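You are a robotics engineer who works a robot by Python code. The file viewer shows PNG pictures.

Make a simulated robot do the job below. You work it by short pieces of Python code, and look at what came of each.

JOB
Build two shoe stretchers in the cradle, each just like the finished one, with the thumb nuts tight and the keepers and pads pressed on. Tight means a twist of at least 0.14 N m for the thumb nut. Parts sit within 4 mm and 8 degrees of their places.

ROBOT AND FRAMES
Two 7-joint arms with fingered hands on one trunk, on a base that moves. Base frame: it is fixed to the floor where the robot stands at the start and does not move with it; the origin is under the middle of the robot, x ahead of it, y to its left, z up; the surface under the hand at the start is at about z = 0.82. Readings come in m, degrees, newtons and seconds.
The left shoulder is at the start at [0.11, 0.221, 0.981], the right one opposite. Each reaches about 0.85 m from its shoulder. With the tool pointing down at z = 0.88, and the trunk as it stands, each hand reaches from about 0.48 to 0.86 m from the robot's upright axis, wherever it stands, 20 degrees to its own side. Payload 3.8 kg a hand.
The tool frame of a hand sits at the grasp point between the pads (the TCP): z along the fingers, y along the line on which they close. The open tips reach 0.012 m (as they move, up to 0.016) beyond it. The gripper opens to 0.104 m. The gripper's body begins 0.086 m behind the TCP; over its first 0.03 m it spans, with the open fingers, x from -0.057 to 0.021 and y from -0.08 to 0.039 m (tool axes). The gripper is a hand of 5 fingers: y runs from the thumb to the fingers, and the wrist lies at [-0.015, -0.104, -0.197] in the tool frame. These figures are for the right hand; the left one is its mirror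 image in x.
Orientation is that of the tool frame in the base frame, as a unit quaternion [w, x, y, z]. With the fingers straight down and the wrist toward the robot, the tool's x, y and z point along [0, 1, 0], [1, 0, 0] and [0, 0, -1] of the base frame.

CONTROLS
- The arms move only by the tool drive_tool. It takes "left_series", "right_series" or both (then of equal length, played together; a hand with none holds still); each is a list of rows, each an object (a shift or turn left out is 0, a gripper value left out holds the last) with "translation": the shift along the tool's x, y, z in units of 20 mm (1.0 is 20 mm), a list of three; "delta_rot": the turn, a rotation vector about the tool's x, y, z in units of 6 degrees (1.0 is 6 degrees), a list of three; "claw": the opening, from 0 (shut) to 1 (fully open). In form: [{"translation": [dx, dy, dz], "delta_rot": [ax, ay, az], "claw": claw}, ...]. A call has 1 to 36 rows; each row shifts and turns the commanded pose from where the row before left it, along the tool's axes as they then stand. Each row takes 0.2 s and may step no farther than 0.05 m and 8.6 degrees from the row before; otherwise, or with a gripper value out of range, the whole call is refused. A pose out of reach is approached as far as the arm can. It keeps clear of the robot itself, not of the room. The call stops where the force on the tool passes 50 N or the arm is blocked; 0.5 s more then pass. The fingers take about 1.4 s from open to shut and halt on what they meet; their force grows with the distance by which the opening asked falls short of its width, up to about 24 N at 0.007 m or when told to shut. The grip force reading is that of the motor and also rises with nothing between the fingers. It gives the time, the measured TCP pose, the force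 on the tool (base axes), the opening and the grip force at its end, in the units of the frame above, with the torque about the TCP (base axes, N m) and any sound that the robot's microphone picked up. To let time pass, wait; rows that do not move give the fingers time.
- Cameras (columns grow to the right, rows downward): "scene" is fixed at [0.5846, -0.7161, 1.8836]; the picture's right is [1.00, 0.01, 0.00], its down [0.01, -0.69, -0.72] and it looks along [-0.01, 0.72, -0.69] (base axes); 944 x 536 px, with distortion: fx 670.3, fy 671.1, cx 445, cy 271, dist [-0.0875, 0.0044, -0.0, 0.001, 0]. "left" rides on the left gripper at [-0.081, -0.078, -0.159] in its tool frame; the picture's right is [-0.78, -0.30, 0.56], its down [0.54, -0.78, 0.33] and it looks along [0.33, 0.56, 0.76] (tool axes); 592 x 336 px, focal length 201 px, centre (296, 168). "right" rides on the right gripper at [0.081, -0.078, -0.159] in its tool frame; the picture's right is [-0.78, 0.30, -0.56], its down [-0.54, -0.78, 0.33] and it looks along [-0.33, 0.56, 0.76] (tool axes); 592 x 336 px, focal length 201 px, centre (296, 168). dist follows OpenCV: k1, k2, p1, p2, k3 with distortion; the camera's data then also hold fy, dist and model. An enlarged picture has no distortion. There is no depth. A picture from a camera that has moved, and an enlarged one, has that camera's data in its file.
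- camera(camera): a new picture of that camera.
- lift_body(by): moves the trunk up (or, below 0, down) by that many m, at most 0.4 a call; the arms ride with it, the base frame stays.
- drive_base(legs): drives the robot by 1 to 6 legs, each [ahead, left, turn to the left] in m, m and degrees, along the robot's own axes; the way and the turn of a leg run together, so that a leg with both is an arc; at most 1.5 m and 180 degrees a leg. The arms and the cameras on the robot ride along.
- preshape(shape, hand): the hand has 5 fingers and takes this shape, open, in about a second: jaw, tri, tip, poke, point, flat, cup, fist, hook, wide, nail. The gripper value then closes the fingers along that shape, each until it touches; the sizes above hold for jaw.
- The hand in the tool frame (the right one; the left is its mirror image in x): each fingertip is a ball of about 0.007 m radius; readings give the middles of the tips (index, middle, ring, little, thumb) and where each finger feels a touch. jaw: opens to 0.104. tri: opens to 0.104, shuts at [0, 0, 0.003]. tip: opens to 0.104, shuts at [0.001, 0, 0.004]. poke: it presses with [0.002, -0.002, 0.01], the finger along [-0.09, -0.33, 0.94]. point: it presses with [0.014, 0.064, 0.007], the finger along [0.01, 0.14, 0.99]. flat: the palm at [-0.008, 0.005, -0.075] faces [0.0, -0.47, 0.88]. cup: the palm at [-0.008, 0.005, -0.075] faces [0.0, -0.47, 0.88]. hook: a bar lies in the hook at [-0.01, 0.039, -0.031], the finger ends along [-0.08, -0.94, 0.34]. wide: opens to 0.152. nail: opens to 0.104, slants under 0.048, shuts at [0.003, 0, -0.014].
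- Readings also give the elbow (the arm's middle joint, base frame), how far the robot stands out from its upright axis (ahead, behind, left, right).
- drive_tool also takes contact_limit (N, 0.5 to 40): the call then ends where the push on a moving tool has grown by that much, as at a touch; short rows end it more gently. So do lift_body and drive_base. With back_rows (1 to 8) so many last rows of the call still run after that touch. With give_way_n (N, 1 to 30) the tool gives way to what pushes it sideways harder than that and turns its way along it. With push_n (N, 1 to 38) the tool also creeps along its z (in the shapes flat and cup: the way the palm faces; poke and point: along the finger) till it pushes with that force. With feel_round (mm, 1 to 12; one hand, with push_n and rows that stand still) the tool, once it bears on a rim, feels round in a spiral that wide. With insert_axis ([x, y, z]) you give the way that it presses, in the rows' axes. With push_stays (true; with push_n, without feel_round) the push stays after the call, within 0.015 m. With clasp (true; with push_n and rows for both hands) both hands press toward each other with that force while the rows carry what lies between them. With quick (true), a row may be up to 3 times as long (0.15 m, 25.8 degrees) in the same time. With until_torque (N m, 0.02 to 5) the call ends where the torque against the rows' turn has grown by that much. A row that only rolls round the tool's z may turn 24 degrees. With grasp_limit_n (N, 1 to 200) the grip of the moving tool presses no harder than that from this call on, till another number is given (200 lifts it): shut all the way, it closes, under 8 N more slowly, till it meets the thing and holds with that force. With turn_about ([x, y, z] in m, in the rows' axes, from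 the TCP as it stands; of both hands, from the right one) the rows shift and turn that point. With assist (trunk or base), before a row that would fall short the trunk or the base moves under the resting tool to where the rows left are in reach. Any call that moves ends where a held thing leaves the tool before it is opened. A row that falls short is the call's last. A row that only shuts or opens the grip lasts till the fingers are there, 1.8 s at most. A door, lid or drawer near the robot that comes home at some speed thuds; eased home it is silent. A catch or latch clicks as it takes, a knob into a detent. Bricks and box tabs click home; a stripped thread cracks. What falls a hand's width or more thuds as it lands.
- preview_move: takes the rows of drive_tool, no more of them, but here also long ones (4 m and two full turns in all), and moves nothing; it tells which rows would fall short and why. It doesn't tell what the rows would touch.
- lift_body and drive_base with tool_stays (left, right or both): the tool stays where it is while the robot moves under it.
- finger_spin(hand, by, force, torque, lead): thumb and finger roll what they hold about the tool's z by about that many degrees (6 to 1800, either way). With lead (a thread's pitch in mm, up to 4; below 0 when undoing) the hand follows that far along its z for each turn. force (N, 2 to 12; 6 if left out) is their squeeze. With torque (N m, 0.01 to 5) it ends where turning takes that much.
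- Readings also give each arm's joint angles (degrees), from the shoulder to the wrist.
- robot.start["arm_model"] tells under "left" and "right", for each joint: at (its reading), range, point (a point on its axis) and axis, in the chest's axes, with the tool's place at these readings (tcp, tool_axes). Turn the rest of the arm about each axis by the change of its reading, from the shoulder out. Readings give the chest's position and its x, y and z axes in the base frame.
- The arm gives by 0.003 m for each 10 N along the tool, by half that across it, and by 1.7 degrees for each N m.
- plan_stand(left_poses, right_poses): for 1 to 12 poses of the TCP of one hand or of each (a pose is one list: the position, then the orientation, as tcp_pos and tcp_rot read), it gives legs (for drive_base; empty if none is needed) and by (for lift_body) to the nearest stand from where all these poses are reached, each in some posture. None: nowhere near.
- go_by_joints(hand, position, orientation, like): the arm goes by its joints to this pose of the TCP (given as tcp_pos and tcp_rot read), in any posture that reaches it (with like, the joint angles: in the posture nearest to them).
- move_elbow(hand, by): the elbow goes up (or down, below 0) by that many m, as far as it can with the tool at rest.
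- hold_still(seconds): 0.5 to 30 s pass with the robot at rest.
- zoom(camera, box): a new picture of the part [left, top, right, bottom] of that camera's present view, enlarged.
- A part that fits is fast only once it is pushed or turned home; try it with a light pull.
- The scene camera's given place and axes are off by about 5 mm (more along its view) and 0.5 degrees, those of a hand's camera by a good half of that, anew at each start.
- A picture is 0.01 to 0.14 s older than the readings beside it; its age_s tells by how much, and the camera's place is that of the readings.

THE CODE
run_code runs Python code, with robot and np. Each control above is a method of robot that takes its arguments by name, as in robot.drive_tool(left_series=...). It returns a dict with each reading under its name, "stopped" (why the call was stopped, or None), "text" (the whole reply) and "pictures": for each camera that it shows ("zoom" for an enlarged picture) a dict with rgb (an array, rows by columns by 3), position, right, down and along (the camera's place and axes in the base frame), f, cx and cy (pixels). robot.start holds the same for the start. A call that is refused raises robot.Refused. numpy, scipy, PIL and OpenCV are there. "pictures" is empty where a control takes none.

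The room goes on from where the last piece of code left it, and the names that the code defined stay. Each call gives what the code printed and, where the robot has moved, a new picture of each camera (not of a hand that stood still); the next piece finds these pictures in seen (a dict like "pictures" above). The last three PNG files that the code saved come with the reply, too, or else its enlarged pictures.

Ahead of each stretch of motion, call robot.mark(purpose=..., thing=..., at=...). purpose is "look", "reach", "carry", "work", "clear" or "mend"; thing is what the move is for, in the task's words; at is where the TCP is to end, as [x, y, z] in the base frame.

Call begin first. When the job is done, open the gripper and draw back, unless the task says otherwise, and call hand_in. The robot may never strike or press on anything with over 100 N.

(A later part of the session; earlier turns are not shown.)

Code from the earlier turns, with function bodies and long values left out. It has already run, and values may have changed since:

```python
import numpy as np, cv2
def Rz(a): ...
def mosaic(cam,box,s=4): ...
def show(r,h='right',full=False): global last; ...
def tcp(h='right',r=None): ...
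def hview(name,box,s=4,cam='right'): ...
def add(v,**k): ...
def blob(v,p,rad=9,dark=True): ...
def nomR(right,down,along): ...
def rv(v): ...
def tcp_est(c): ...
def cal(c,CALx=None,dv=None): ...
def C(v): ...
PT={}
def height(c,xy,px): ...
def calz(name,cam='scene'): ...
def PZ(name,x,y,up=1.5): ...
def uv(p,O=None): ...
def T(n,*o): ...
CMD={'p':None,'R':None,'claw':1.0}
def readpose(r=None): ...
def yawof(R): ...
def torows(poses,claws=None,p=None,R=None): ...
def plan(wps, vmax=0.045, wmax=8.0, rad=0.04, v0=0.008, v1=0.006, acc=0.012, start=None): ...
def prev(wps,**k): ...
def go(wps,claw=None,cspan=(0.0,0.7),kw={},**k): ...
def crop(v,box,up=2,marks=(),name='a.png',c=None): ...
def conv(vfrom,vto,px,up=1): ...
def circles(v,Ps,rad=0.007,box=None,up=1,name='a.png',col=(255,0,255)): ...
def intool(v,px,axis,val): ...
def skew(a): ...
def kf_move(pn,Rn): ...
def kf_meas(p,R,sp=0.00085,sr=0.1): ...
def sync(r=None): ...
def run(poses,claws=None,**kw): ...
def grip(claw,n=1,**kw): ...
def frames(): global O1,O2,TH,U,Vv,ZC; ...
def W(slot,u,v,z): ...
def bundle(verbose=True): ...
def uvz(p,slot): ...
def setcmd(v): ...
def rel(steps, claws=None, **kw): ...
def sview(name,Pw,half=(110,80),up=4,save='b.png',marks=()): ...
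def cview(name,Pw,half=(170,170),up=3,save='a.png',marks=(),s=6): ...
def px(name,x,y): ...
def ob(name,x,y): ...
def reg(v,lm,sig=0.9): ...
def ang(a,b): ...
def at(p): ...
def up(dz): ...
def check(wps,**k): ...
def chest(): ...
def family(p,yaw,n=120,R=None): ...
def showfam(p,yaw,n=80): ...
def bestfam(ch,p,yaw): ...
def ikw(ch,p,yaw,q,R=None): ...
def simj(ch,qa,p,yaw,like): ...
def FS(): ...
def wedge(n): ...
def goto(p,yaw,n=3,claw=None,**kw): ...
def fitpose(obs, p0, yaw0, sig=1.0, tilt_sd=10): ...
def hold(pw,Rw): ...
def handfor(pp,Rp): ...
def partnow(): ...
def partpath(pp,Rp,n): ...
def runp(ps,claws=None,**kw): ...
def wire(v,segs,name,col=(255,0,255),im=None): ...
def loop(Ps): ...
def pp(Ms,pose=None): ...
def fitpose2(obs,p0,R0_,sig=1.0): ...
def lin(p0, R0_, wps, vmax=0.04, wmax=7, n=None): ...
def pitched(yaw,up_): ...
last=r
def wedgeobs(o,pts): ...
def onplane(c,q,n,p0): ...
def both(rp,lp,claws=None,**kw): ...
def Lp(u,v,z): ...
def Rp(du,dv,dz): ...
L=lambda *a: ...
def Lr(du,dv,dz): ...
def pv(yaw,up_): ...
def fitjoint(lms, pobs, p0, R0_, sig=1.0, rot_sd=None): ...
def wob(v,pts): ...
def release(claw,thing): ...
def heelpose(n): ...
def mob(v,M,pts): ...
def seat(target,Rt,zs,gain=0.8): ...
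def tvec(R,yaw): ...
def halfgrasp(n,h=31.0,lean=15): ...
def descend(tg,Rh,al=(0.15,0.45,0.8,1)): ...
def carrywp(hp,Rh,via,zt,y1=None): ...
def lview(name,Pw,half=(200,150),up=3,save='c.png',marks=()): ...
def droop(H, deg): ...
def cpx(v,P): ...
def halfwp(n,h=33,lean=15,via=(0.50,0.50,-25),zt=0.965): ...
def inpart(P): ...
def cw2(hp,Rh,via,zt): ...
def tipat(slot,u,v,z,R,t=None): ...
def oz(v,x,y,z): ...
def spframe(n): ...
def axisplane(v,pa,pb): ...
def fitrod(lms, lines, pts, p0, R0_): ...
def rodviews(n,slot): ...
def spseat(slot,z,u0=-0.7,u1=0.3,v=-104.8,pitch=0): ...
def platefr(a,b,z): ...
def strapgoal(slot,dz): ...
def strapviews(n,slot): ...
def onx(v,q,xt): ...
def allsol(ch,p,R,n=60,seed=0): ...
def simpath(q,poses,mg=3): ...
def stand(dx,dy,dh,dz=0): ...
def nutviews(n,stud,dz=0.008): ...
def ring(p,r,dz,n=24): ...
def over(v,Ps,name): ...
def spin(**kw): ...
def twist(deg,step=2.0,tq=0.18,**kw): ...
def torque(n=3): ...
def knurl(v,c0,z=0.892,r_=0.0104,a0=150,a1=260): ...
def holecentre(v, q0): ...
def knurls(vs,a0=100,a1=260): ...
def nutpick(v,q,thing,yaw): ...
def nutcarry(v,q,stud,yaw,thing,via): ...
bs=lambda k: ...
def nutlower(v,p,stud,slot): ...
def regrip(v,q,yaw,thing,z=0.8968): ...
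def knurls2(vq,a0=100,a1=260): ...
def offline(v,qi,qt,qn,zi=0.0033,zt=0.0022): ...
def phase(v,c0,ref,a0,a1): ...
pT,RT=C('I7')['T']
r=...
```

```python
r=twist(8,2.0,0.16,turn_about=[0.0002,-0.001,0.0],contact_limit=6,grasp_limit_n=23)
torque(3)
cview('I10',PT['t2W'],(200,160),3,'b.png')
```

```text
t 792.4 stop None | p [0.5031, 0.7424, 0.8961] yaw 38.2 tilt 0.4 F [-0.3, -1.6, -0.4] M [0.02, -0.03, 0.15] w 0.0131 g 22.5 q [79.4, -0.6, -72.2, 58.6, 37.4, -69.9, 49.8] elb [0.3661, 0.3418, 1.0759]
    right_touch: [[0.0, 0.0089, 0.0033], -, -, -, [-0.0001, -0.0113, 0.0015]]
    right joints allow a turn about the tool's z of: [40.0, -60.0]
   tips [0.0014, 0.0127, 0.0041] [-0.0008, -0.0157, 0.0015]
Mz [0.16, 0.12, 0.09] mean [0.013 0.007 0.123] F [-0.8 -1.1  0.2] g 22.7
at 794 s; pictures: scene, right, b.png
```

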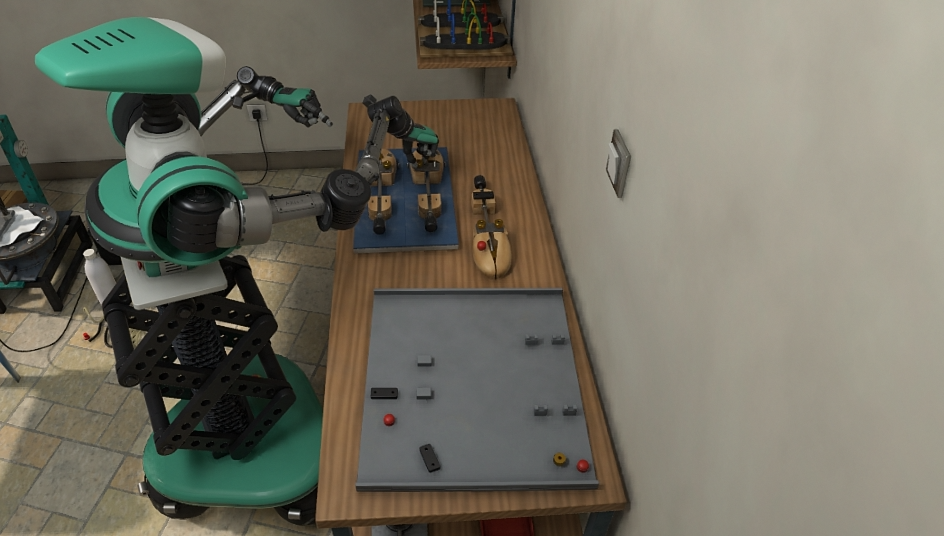

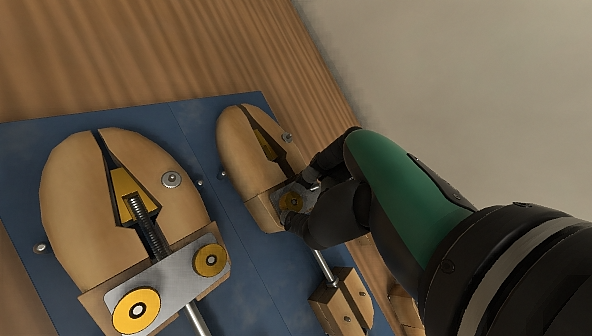

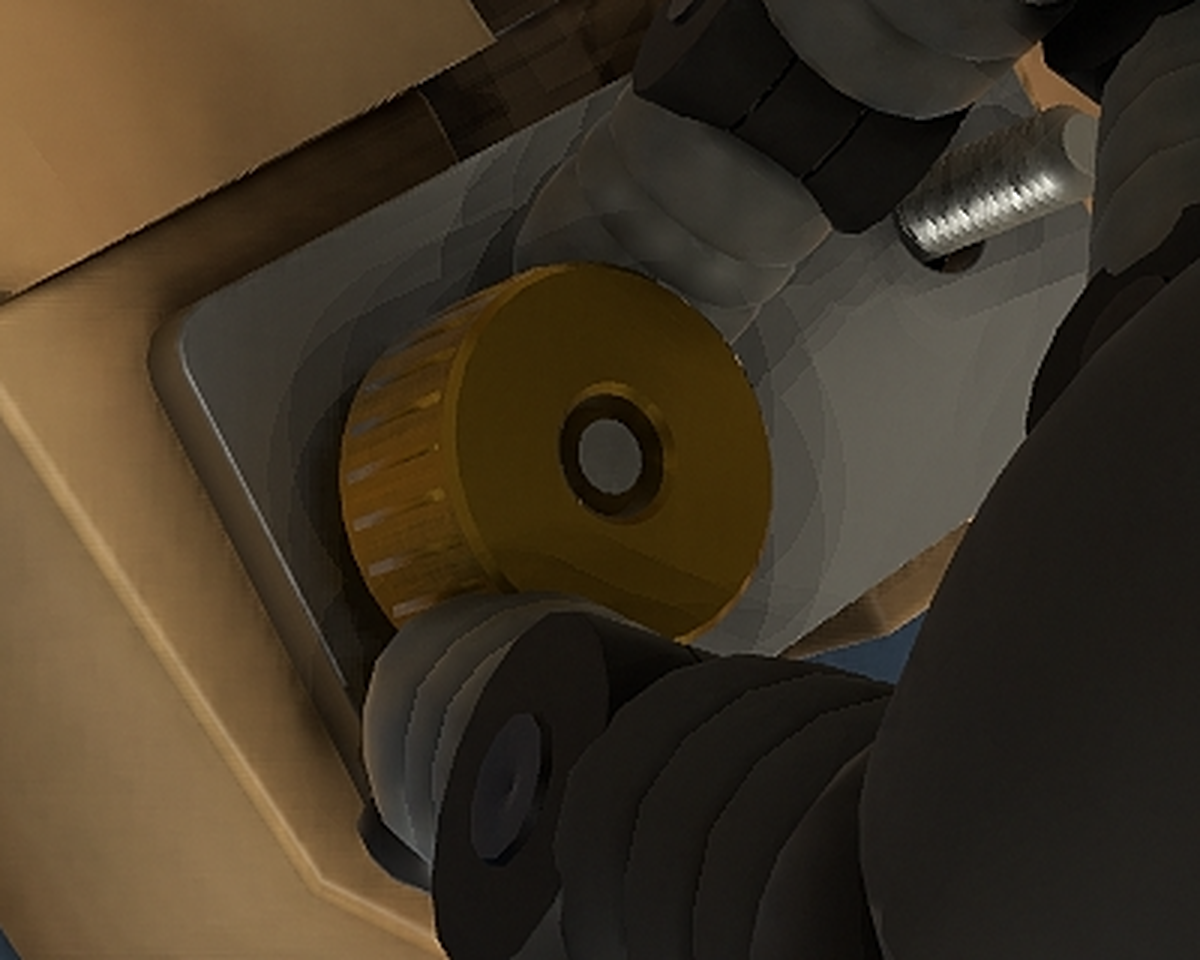

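```python
r=twist(11,2.2,0.16,turn_about=[0.0002,-0.001,0.0],contact_limit=6,grasp_limit_n=24)
if not r['stopped']: m=torque(2)
cview('I11',PT['t2W'],(200,160),3,'b.png')
ok=release(0.29,'thumb nut')
cview('I12',PT['t2W'],(200,160),3,'a.png')
```

```text
t 795.4 stop None | p [0.5038, 0.7422, 0.8954] yaw 27.3 tilt 0.2 F [-0.2, -0.8, 0.4] M [0.02, -0.02, 0.17] w 0.0132 g 24.4 q [82.9, -3.0, -78.3, 55.5, 38.5, -73.2, 63.0] elb [0.365, 0.3551, 1.0937]
    right_touch: [[0.0, 0.0096, 0.0048], -, -, -, [0.0021, -0.011, 0.0025]]
    right joints allow a turn about the tool's z of: [30.0, -70.0]
   tips [0.0014, 0.0127, 0.0041] [0.0012, -0.016, 0.0015]
Mz [0.17, 0.2] mean [-0.01  -0.02   0.185] F [-0.7 -1.2  0. ] g 24.0
t 798.0 stop None | p [0.5033, 0.7424, 0.8954] yaw 27.1 tilt 0.1 F [0.8, 0.0, 0.5] M [0.04, 0.03, 0.03] w 0.031 g 0.0 q [82.9, -3.2, -78.3, 55.4, 38.4, -73.4, 63.2] elb [0.3641, 0.3542, 1.0935]
    left_mean force: [-0.02, 0.05, 0.14]
    right_mean force: [-0.51, 0.06, -0.47]
    right joints allow a turn about the tool's z of: [30.0, -70.0]
at 798 s; pictures: scene, right, b.png, a.png
```

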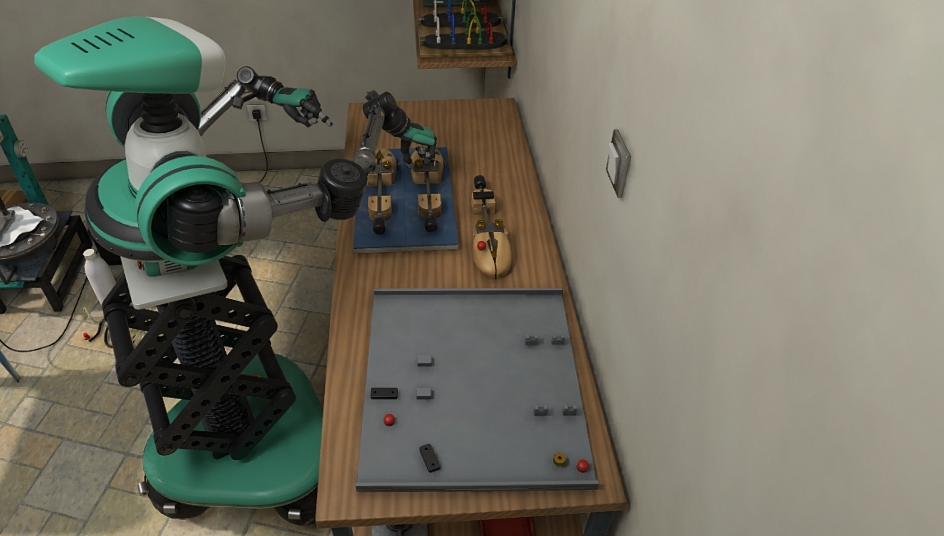

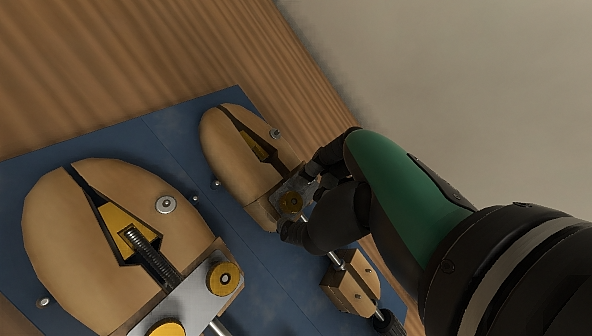

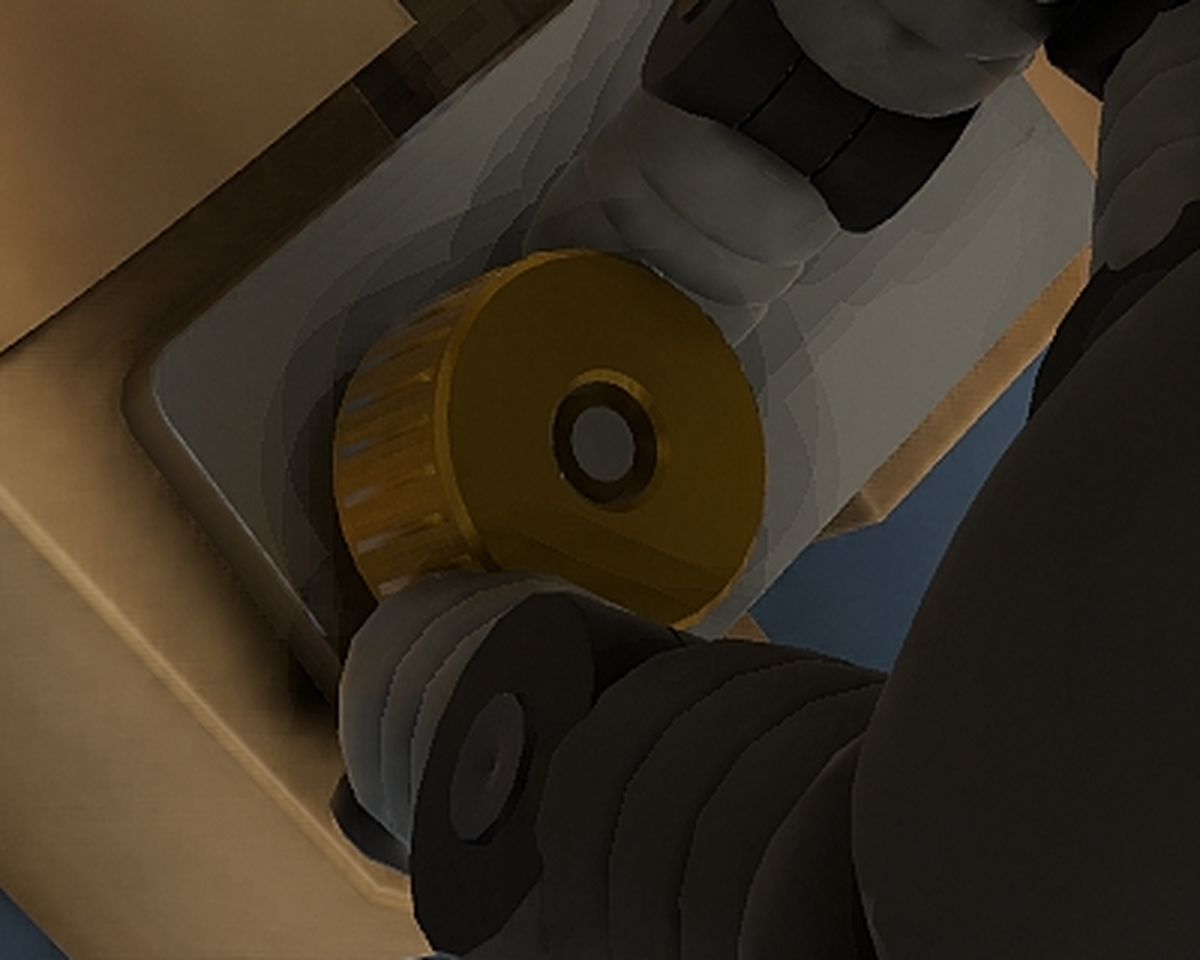

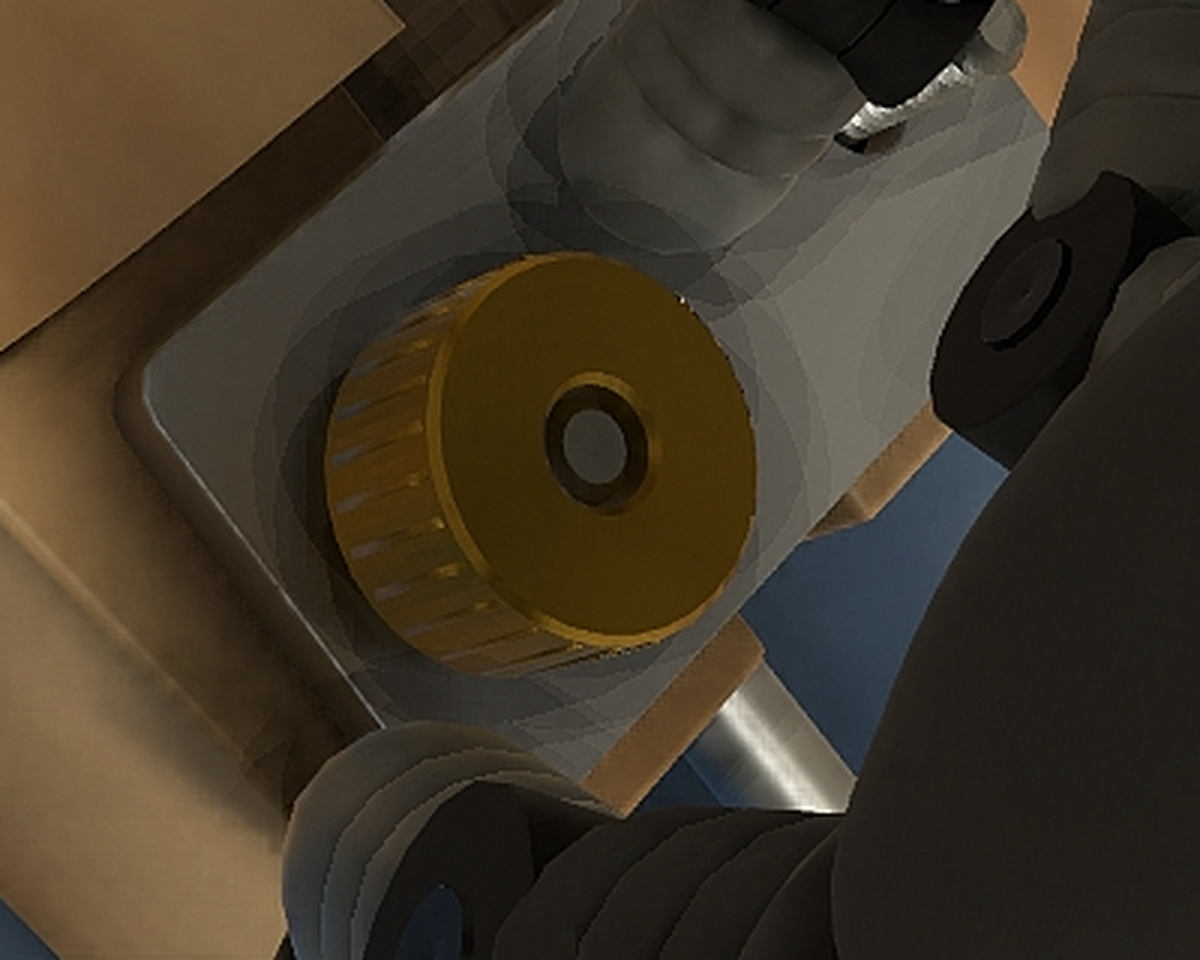

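```python
for v,q in [('I7',(626,484)),('I8',(604,478)),('I9',(614,463)),('I10',(610,456)),('I11',(602,443)),('I12',(594,446))]:
    c0=oz(v,*q,0.897); y=yawof(C(v)['T'][1]); print(v,round(y,1),c0.round(4),round(phase(v,c0,0,y+90,y+160),1))
print(oz('P2',456,655,0.8439))
sview('T9',np.array([0.8,-0.1,0.835]),(60,45),5,'a.png')
```

```text
I7 57.9 [0.5025 0.7412 0.897 ] -3.7
I8 57.8 [0.5013 0.7414 0.897 ] -3.1
I9 46.1 [0.5023 0.7421 0.897 ] -4.1
I10 38.1 [0.5022 0.7423 0.897 ] -0.1
I11 27.3 [0.5024 0.743  0.897 ] -0.4
I12 27.0 [0.502 0.743 0.897] 0.7
[ 0.7831 -0.0946  0.8439]
at 798 s; pictures: a.png
```

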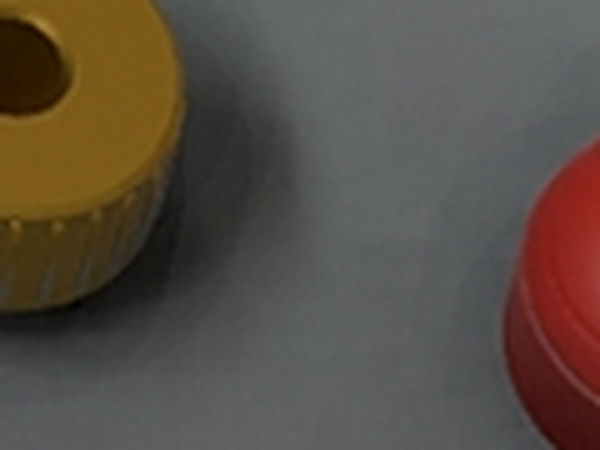

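```python
n3=np.array([0.7825,-0.0943,0.8439])
for yw in (-5,0,5,10,15):
    wp=[(CMD['p']+[0,0,0.06],CMD['yaw']),(np.array([0.57,0.5,0.96]),25),(np.array([0.68,0.15,0.93]),10),(np.r_[n3[:2],0.90],yw),(np.r_[n3[:2],0.8437],yw)]
    print(yw,check(wp))
```

```text
-5 True
0 True
5 True
PREVIEW: right hand would fall short: row 24, 25 (row 24: the arm is stretched; short by 0.005 m and 0.0 degrees; the last pose is in reach with the trunk moved by -0.05 m; with assist the robot looks for a place from which the rows are in reach)
right fingertips at the last pose, as now bent (base frame): [[0.799, -0.093, 0.843], [0.775, -0.105, 0.896], [0.776, -0.122, 0.906], [0.776, -0.135, 0.911], [0.754, -0.101, 0.845]]
10 False
PREVIEW: right hand would fall short: row 24, 25 (row 24: the arm is stretched; short by 0.019 m and 0.0 degrees; the last pose is in reach with the trunk moved by -0.05 m; with assist the robot looks for a place from which the rows are in reach)
right fingertips at the last pose, as now bent (base frame): [[0.799, -0.091, 0.843], [0.776, -0.105, 0.896], [0.778, -0.122, 0.906], [0.78, -0.134, 0.911], [0.755, -0.103, 0.845]]
15 False
at 798 s; pictures: scene
```

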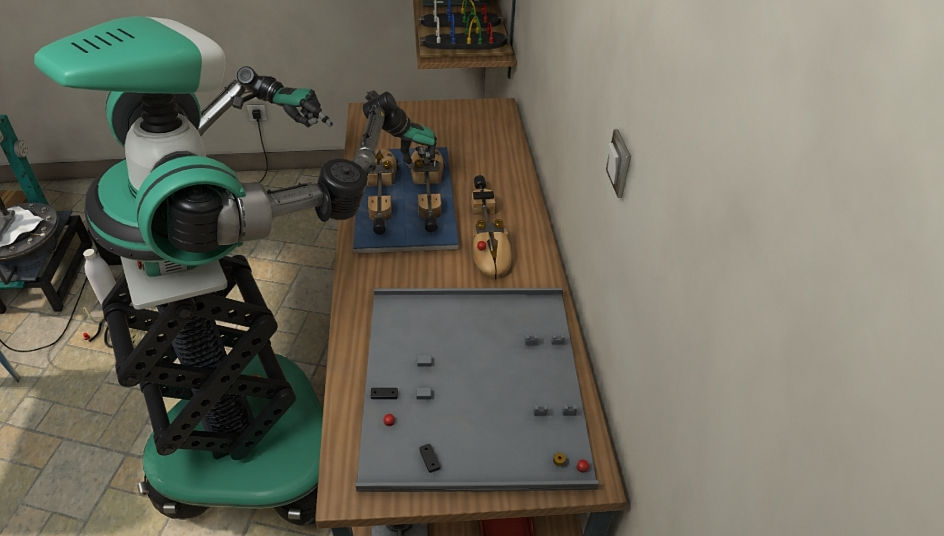

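```python
yw=2
hp=np.r_[n3[:2],0.860]
wp=[(CMD['p']+[0,0,0.06],CMD['yaw']),(np.array([0.57,0.5,0.96]),25),(np.array([0.68,0.15,0.93]),10),(np.r_[n3[:2],0.90],yw),(hp,yw)]
if check(wp):
    robot.mark(purpose='reach',thing='thumb nut',at=at(np.r_[n3[:2],0.8437]))
    r=go(wp)
    cview('J1',n3,(200,160),3,'a.png',marks=[n3]); print(r['right_fingertips'])
```

```text
t 803.4 stop None | p [0.7783, -0.0954, 0.8638] yaw 1.9 tilt 0.1 F [0.0, 0.3, 0.3] M [0.01, 0.01, 0.06] w 0.031 g 0.1 q [73.1, 71.5, -72.0, 28.5, 105.3, -45.8, -23.8] elb [0.3707, -0.0018, 1.1114]
    right joints allow a turn about the tool's z of: [70.0, 0.0]
    read-cmd mm [-4.2 -1.1  3.8] deg [-0.08  0.08 -0.06]
[[0.0, 0.0223, 0.0036], [-0.0087, -0.0028, -0.048], [-0.0254, -0.0071, -0.0549], [-0.036, -0.0087, -0.0622], [-0.0006, -0.024, 0.0037]]
at 803 s; pictures: scene, right, a.png
```

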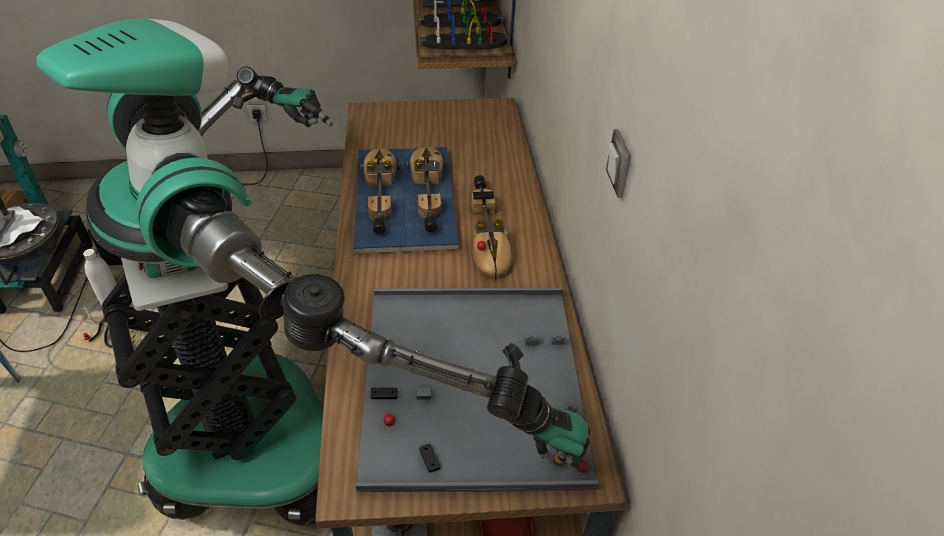

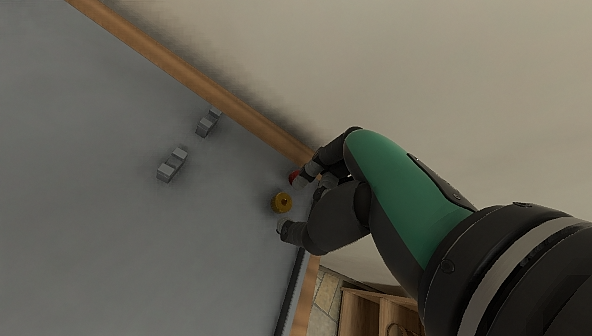

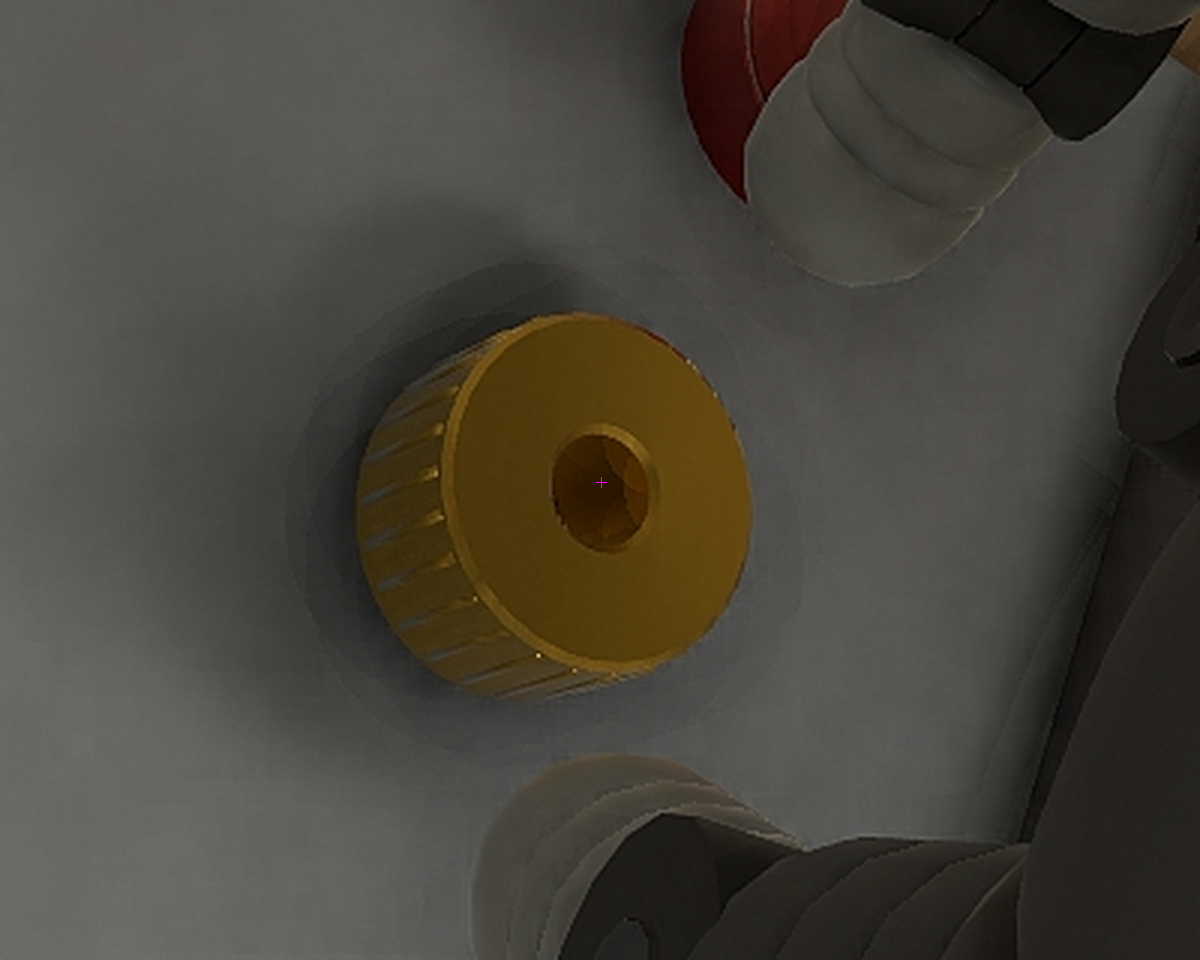

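```python
print(nutpick('J1',(604,488),'thumb nut',0))
```

```text
nut [ 0.7823 -0.0946  0.8439] shift [  4.7   0.6 -20.3]
t 804.3 stop None | p [0.7821, -0.0964, 0.844] yaw 0.2 tilt 0.2 F [0.7, -0.6, -0.5] M [0.03, 0.0, -0.01] w 0.031 g 0.1 q [72.1, 64.2, -67.7, 16.8, 104.8, -45.5, -28.7] elb [0.3851, 0.0296, 1.1004]
    right joints allow a turn about the tool's z of: [0.0, 0.0]
    read-cmd mm [-0.6 -1.3  0.3] deg [ 0.16 -0.    0.16]
t 806.0 stop None | p [0.7823, -0.0965, 0.844] yaw 0.2 tilt 0.0 F [-0.9, 0.5, -0.2] M [-0.02, 0.02, -0.01] w 0.0124 g 8.2 q [72.2, 63.9, -67.7, 16.3, 104.8, -45.5, -29.0] elb [0.3856, 0.0328, 1.1023]
    left_mean force: [0.01, 0.01, 0.03]
    right_mean force: [0.0, 0.08, -0.09]
    right_touch: [[0.0015, 0.0083, 0.0035], -, -, -, [-0.0003, -0.0121, 0.0034]]
    right joints allow a turn about the tool's z of: [0.0, 0.0]
    tips [0.0007, 0.0131, 0.004] [-0.0003, -0.0171, 0.0034]
True
at 806 s; pictures: scene, right, a.png
```

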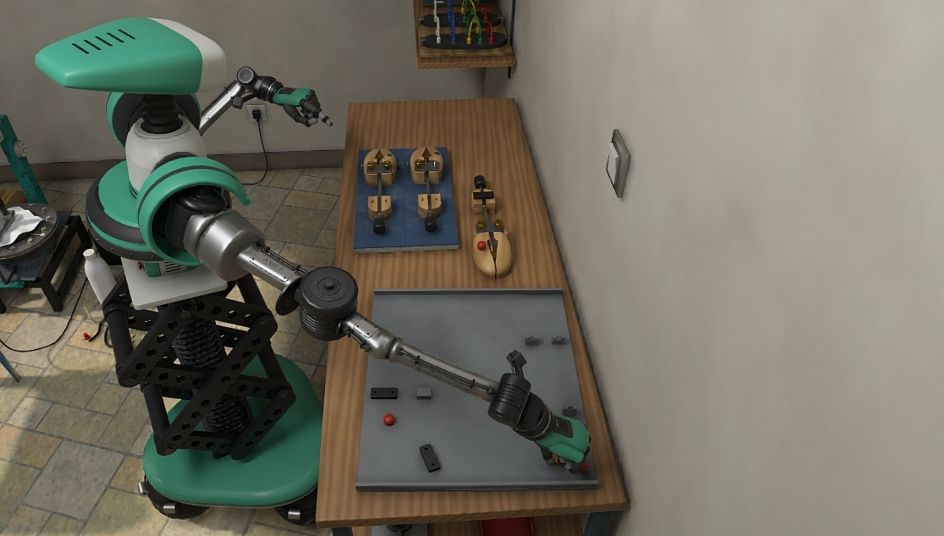

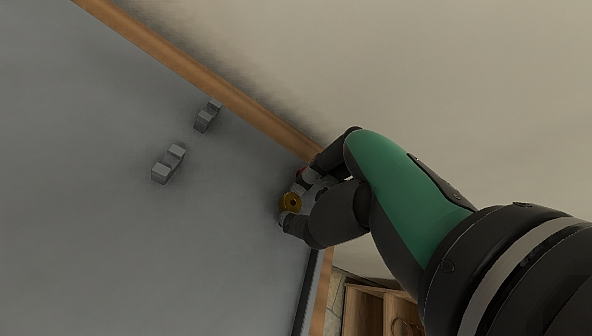

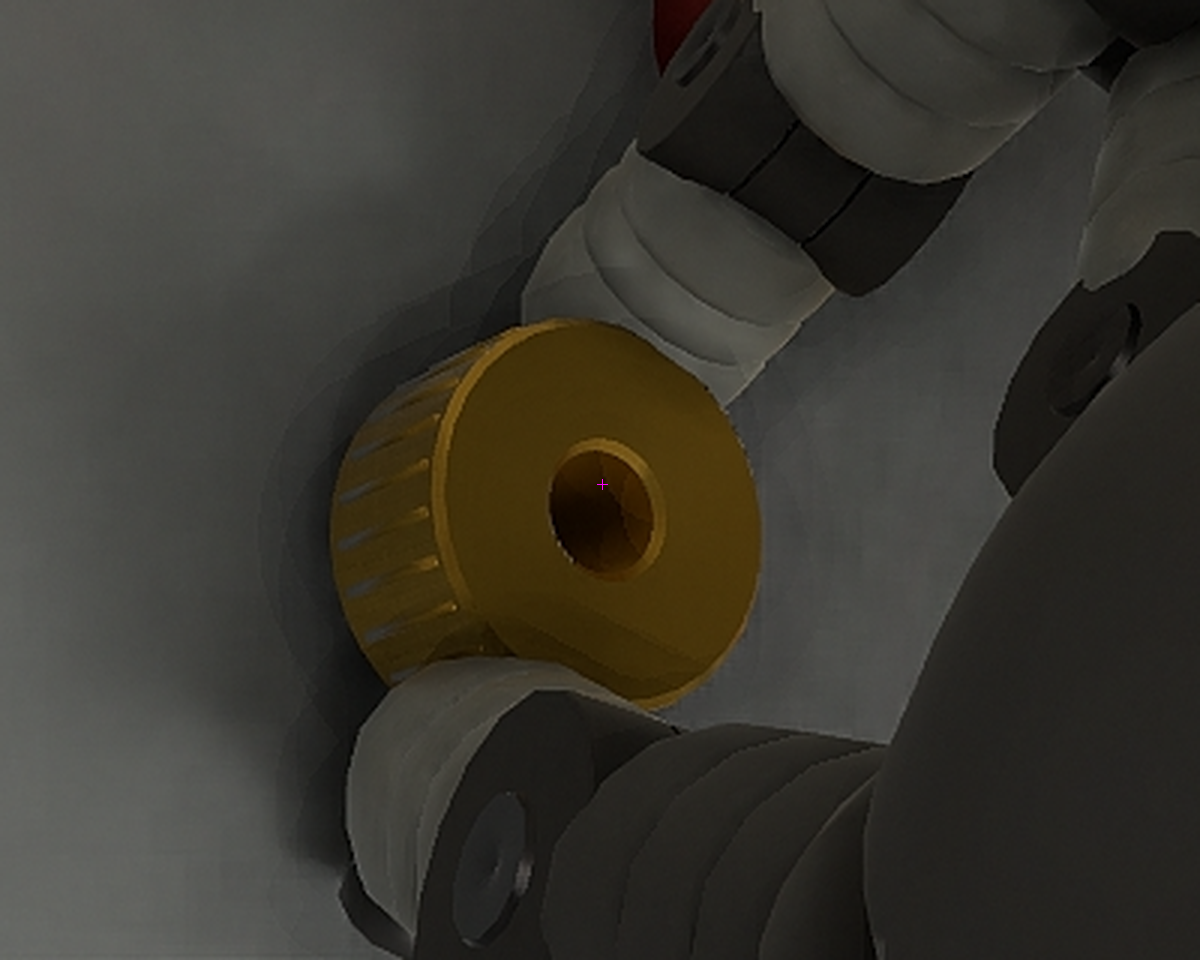

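```python
c_=(PT['t2W']+PT['t2E'])/2
mk=[PT[k] for k in ('t2W','t2E','s2SW','s2NW','s2NE','s2SE')]
sview('J2s',c_,(110,80),5,'a.png',marks=mk); lview('J2l',c_,(130,100),4.5,'b.png',marks=mk)
for k in ('t2W','t2E','s2SW','s2NW','s2NE','s2SE'): print(k,uvz(PT[k],2),cpx('J2s',PT[k]),cpx('J2l',PT[k]))
for v,q in [('I7',(626,484)),('I8',(604,478)),('I9',(614,463)),('I10',(610,456)),('I11',(602,443)),('I12',(594,446))]: print(v,uvz(oz(v,*q,0.897),2))
print(uvz(oz('I10',1085,143,0.897),2),uvz(oz('I12',997,35,0.897),2))
```

```text
t2W [-22.2  -0.3  57.1] (np.float64(321.0), np.float64(411.0)) (np.float64(660.0), np.float64(487.0))
t2E [19.1 -0.4 57.1] (np.float64(792.0), np.float64(396.0)) (np.float64(521.0), np.float64(426.0))
s2SW [-30.3 -16.2  41.9] (np.float64(239.0), np.float64(663.0)) (np.float64(930.0), np.float64(504.0))
s2NW [-32.7  16.6  41.9] (np.float64(201.0), np.float64(451.0)) (np.float64(663.0), np.float64(766.0))
s2NE [30.8 16.4 41.9] (np.float64(914.0), np.float64(428.0)) (np.float64(456.0), np.float64(642.0))
s2SE [ 31.8 -16.9  41.9] (np.float64(948.0), np.float64(643.0)) (np.float64(703.0), np.float64(409.0))
I7 [-20.8  -0.5  57.1]
I8 [-22.   -0.2  57.1]
I9 [-21.    0.4  57.1]
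I10 [-21.    0.6  57.1]
I11 [-20.7   1.3  57.1]
I12 [-21.2   1.3  57.1]
[21.   0.2 57.1] [19.9  0.4 57.1]
at 806 s; pictures: a.png, b.png
```

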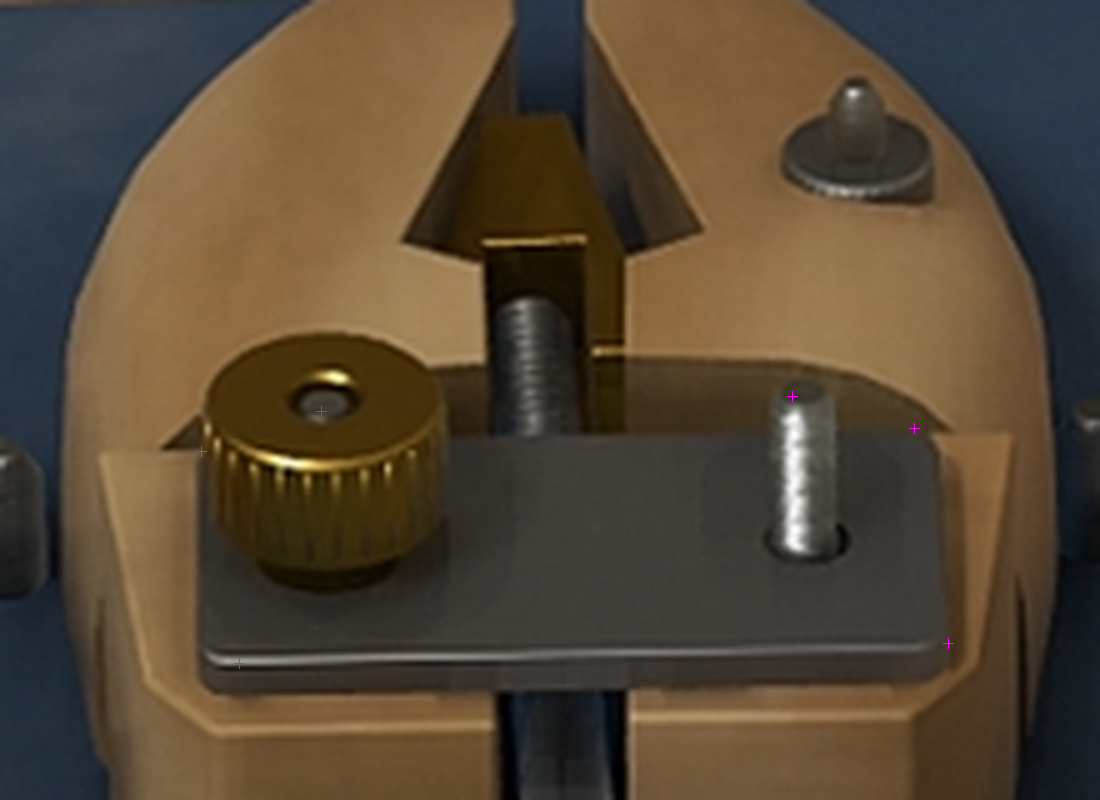

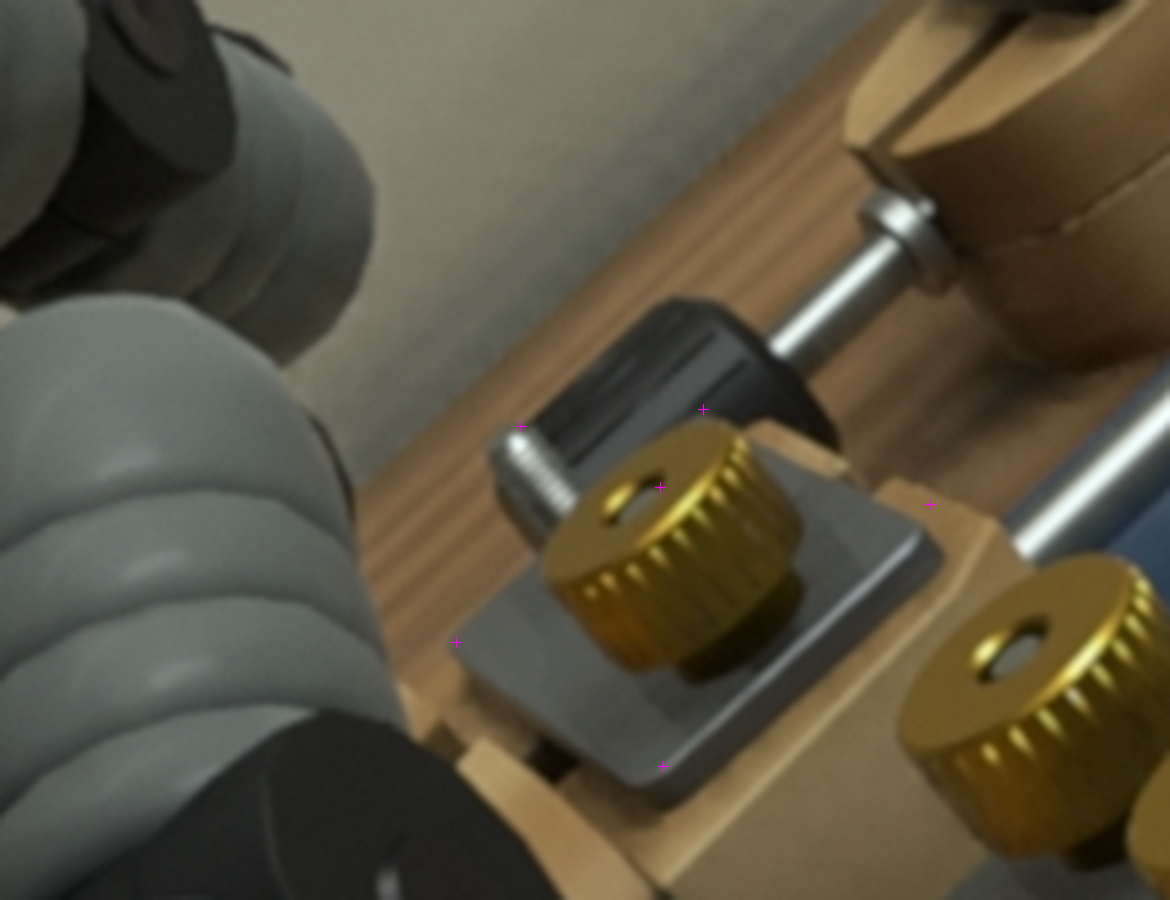

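```python
a=oz('J2s',323,404,0.897); b=oz('J2s',801,393,0.897); print(uvz(a,2),uvz(b,2))
PT['t2W']=W(2,-21.7,0.4,0.897); PT['t2E']=W(2,20.2,0.0,0.897); print(PT['t2W'],PT['t2E'])
r=nutcarry('J1g',(606,511),'t2E',66,'thumb nut',[(0.66,0.15,0.93,15),(0.56,0.5,0.96,45)])
if r: nutviews('J3','t2E')
```

```text
[-22.    0.8  57.1] [20.   0.1 57.1]
[0.5015 0.742  0.897 ] [0.5433 0.7447 0.897 ]
in tool [ 0.9 -0.9 -0.3]
t 811.8 stop None | p [0.5491, 0.7463, 0.9191] yaw 65.8 tilt 0.2 F [1.2, 0.4, -0.4] M [0.02, 0.03, 0.01] w 0.0156 g 7.7 q [86.6, -1.2, -72.8, 40.6, 67.6, -55.7, 3.4] elb [0.3739, 0.351, 1.1114]
    right_touch: [[-0.0003, 0.0087, 0.0041], -, -, -, [0.0007, -0.0111, 0.0035]]
    right joints allow a turn about the tool's z of: [60.0, -10.0]
    read-cmd mm [ 4.6  1.1 -0.6] deg [ 0.09 -0.14 -0.24]
[[0.0007, 0.0131, 0.004], [-0.0074, -0.0018, -0.0588], [-0.0258, -0.0043, -0.065], [-0.037, -0.0063, -0.0709], [0.0012, -0.0174, 0.003]]
at 812 s; pictures: scene, right, a.png, b.png, c.png
```

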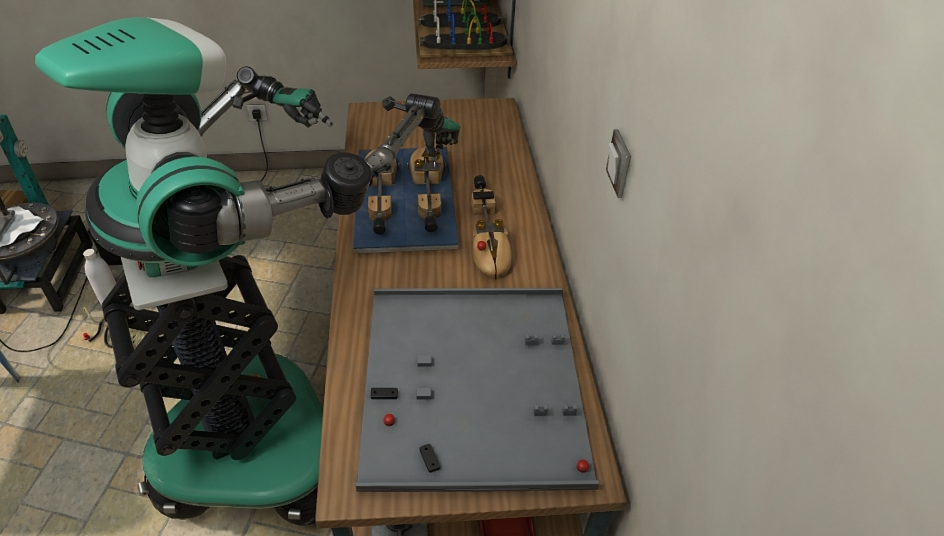

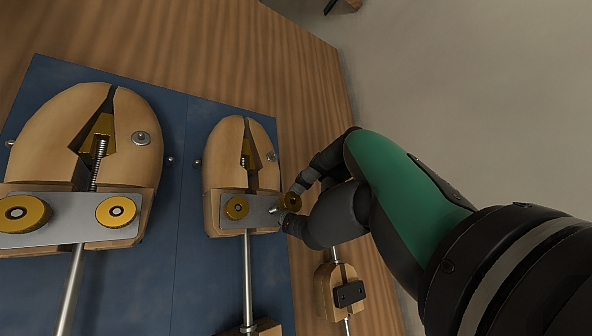

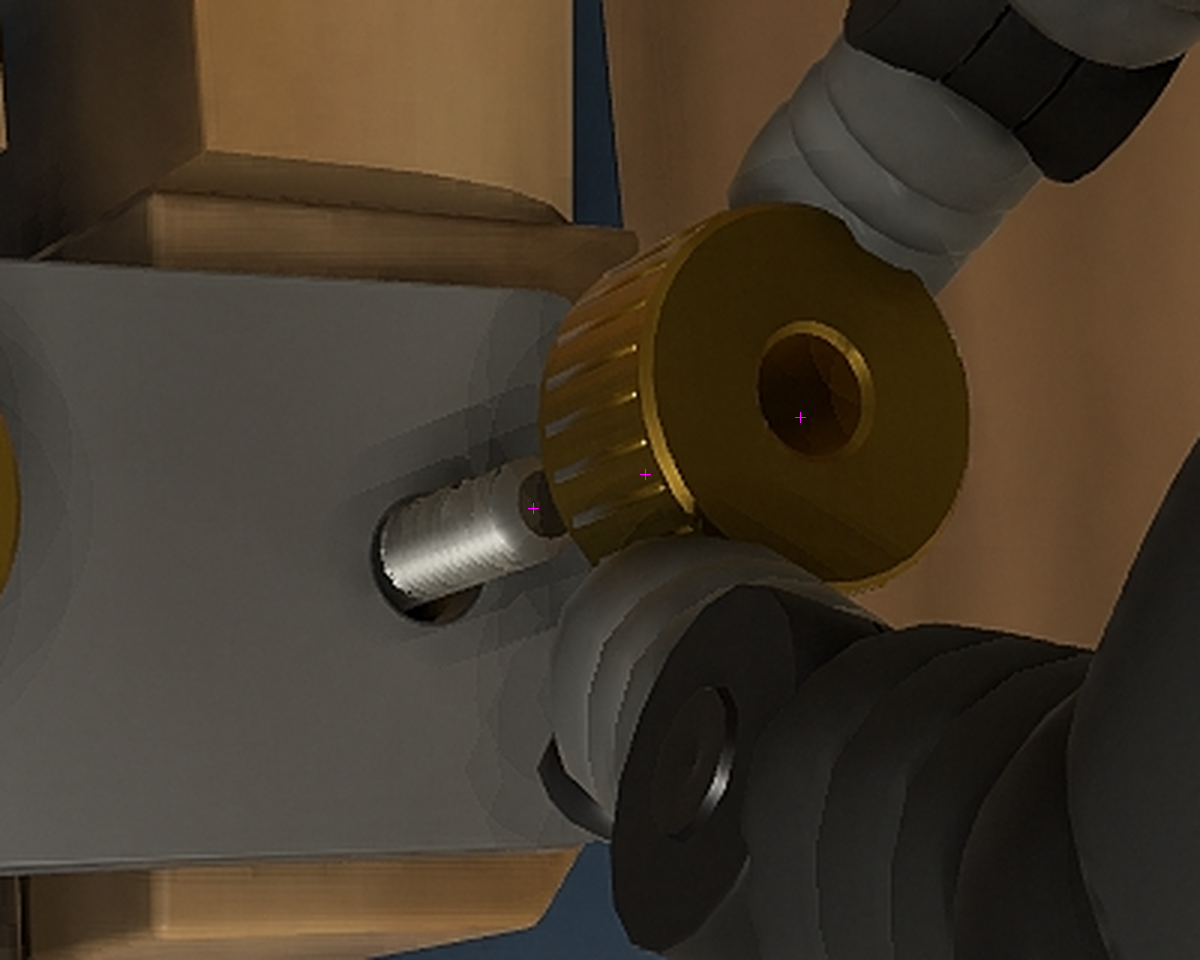

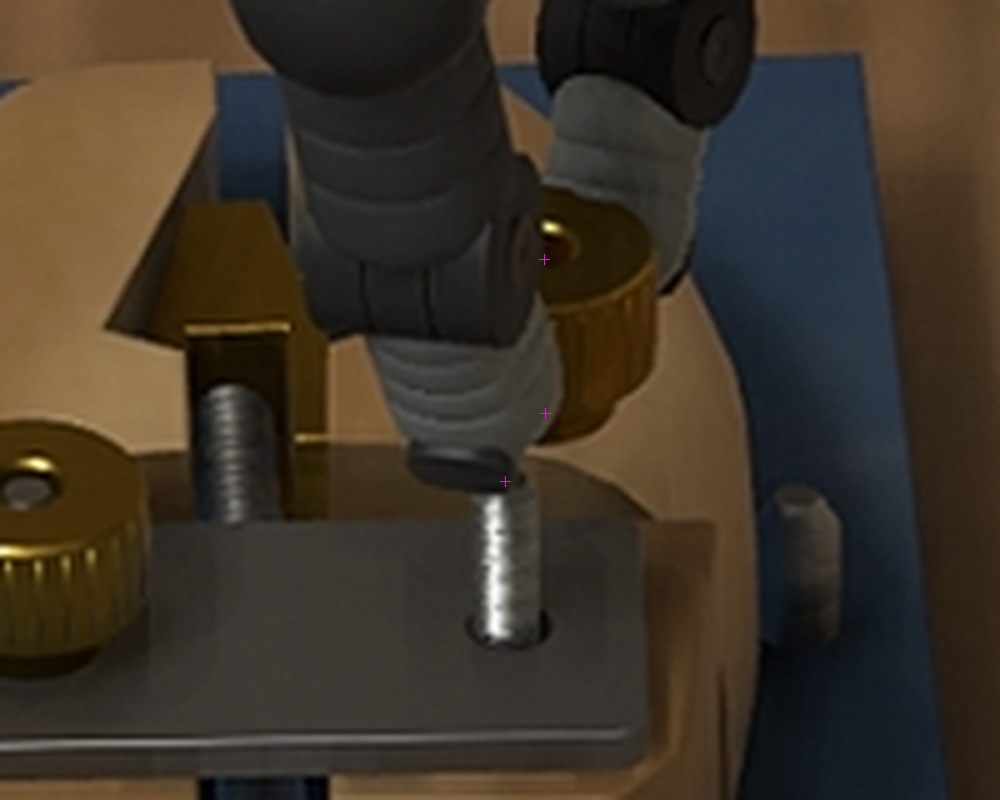

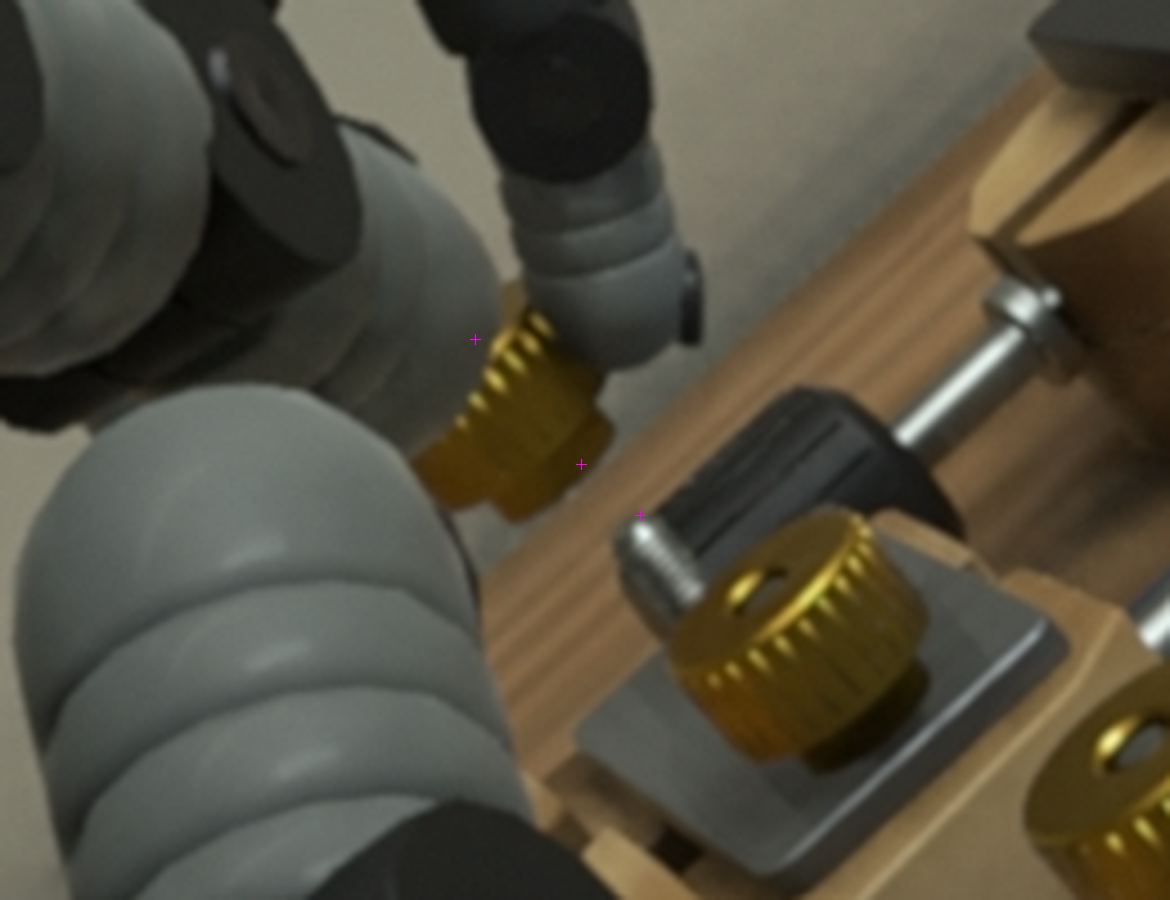

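```python
p0,R0_=partnow()
res=fitjoint([('J3','t2E',(546,502)),('J3s','t2E',(505,481)),('J3l','t2E',(631,527))],
  [('J3',(0,0,0),(815,392)),('J3s',(0,0,0),(538,246)),('J3s',(0,0,-16),(537,399)),('J3l',(0,0,-16),(563,478))],p0,np.eye(3),rot_sd=1.5)
print(res)
```

```text
res [0.2 0.  0.5 0.2 0.2 0.3 0.3] sd [0.3 0.2 0.3] [1.2 1.2 1.5] dv [array([-0.6, -0.3, -0.4]), array([ 0. , -0.7,  0.2])] rot [ 0.3  0.5 -4.3]
(array([0.5464, 0.7464, 0.9203]), array([[ 1.    ,  0.    ,  0.0089],
       [ 0.    ,  1.    , -0.0057],
       [-0.0089,  0.0057,  0.9999]]))
at 812 s; pictures: none, as the robot has not moved
```

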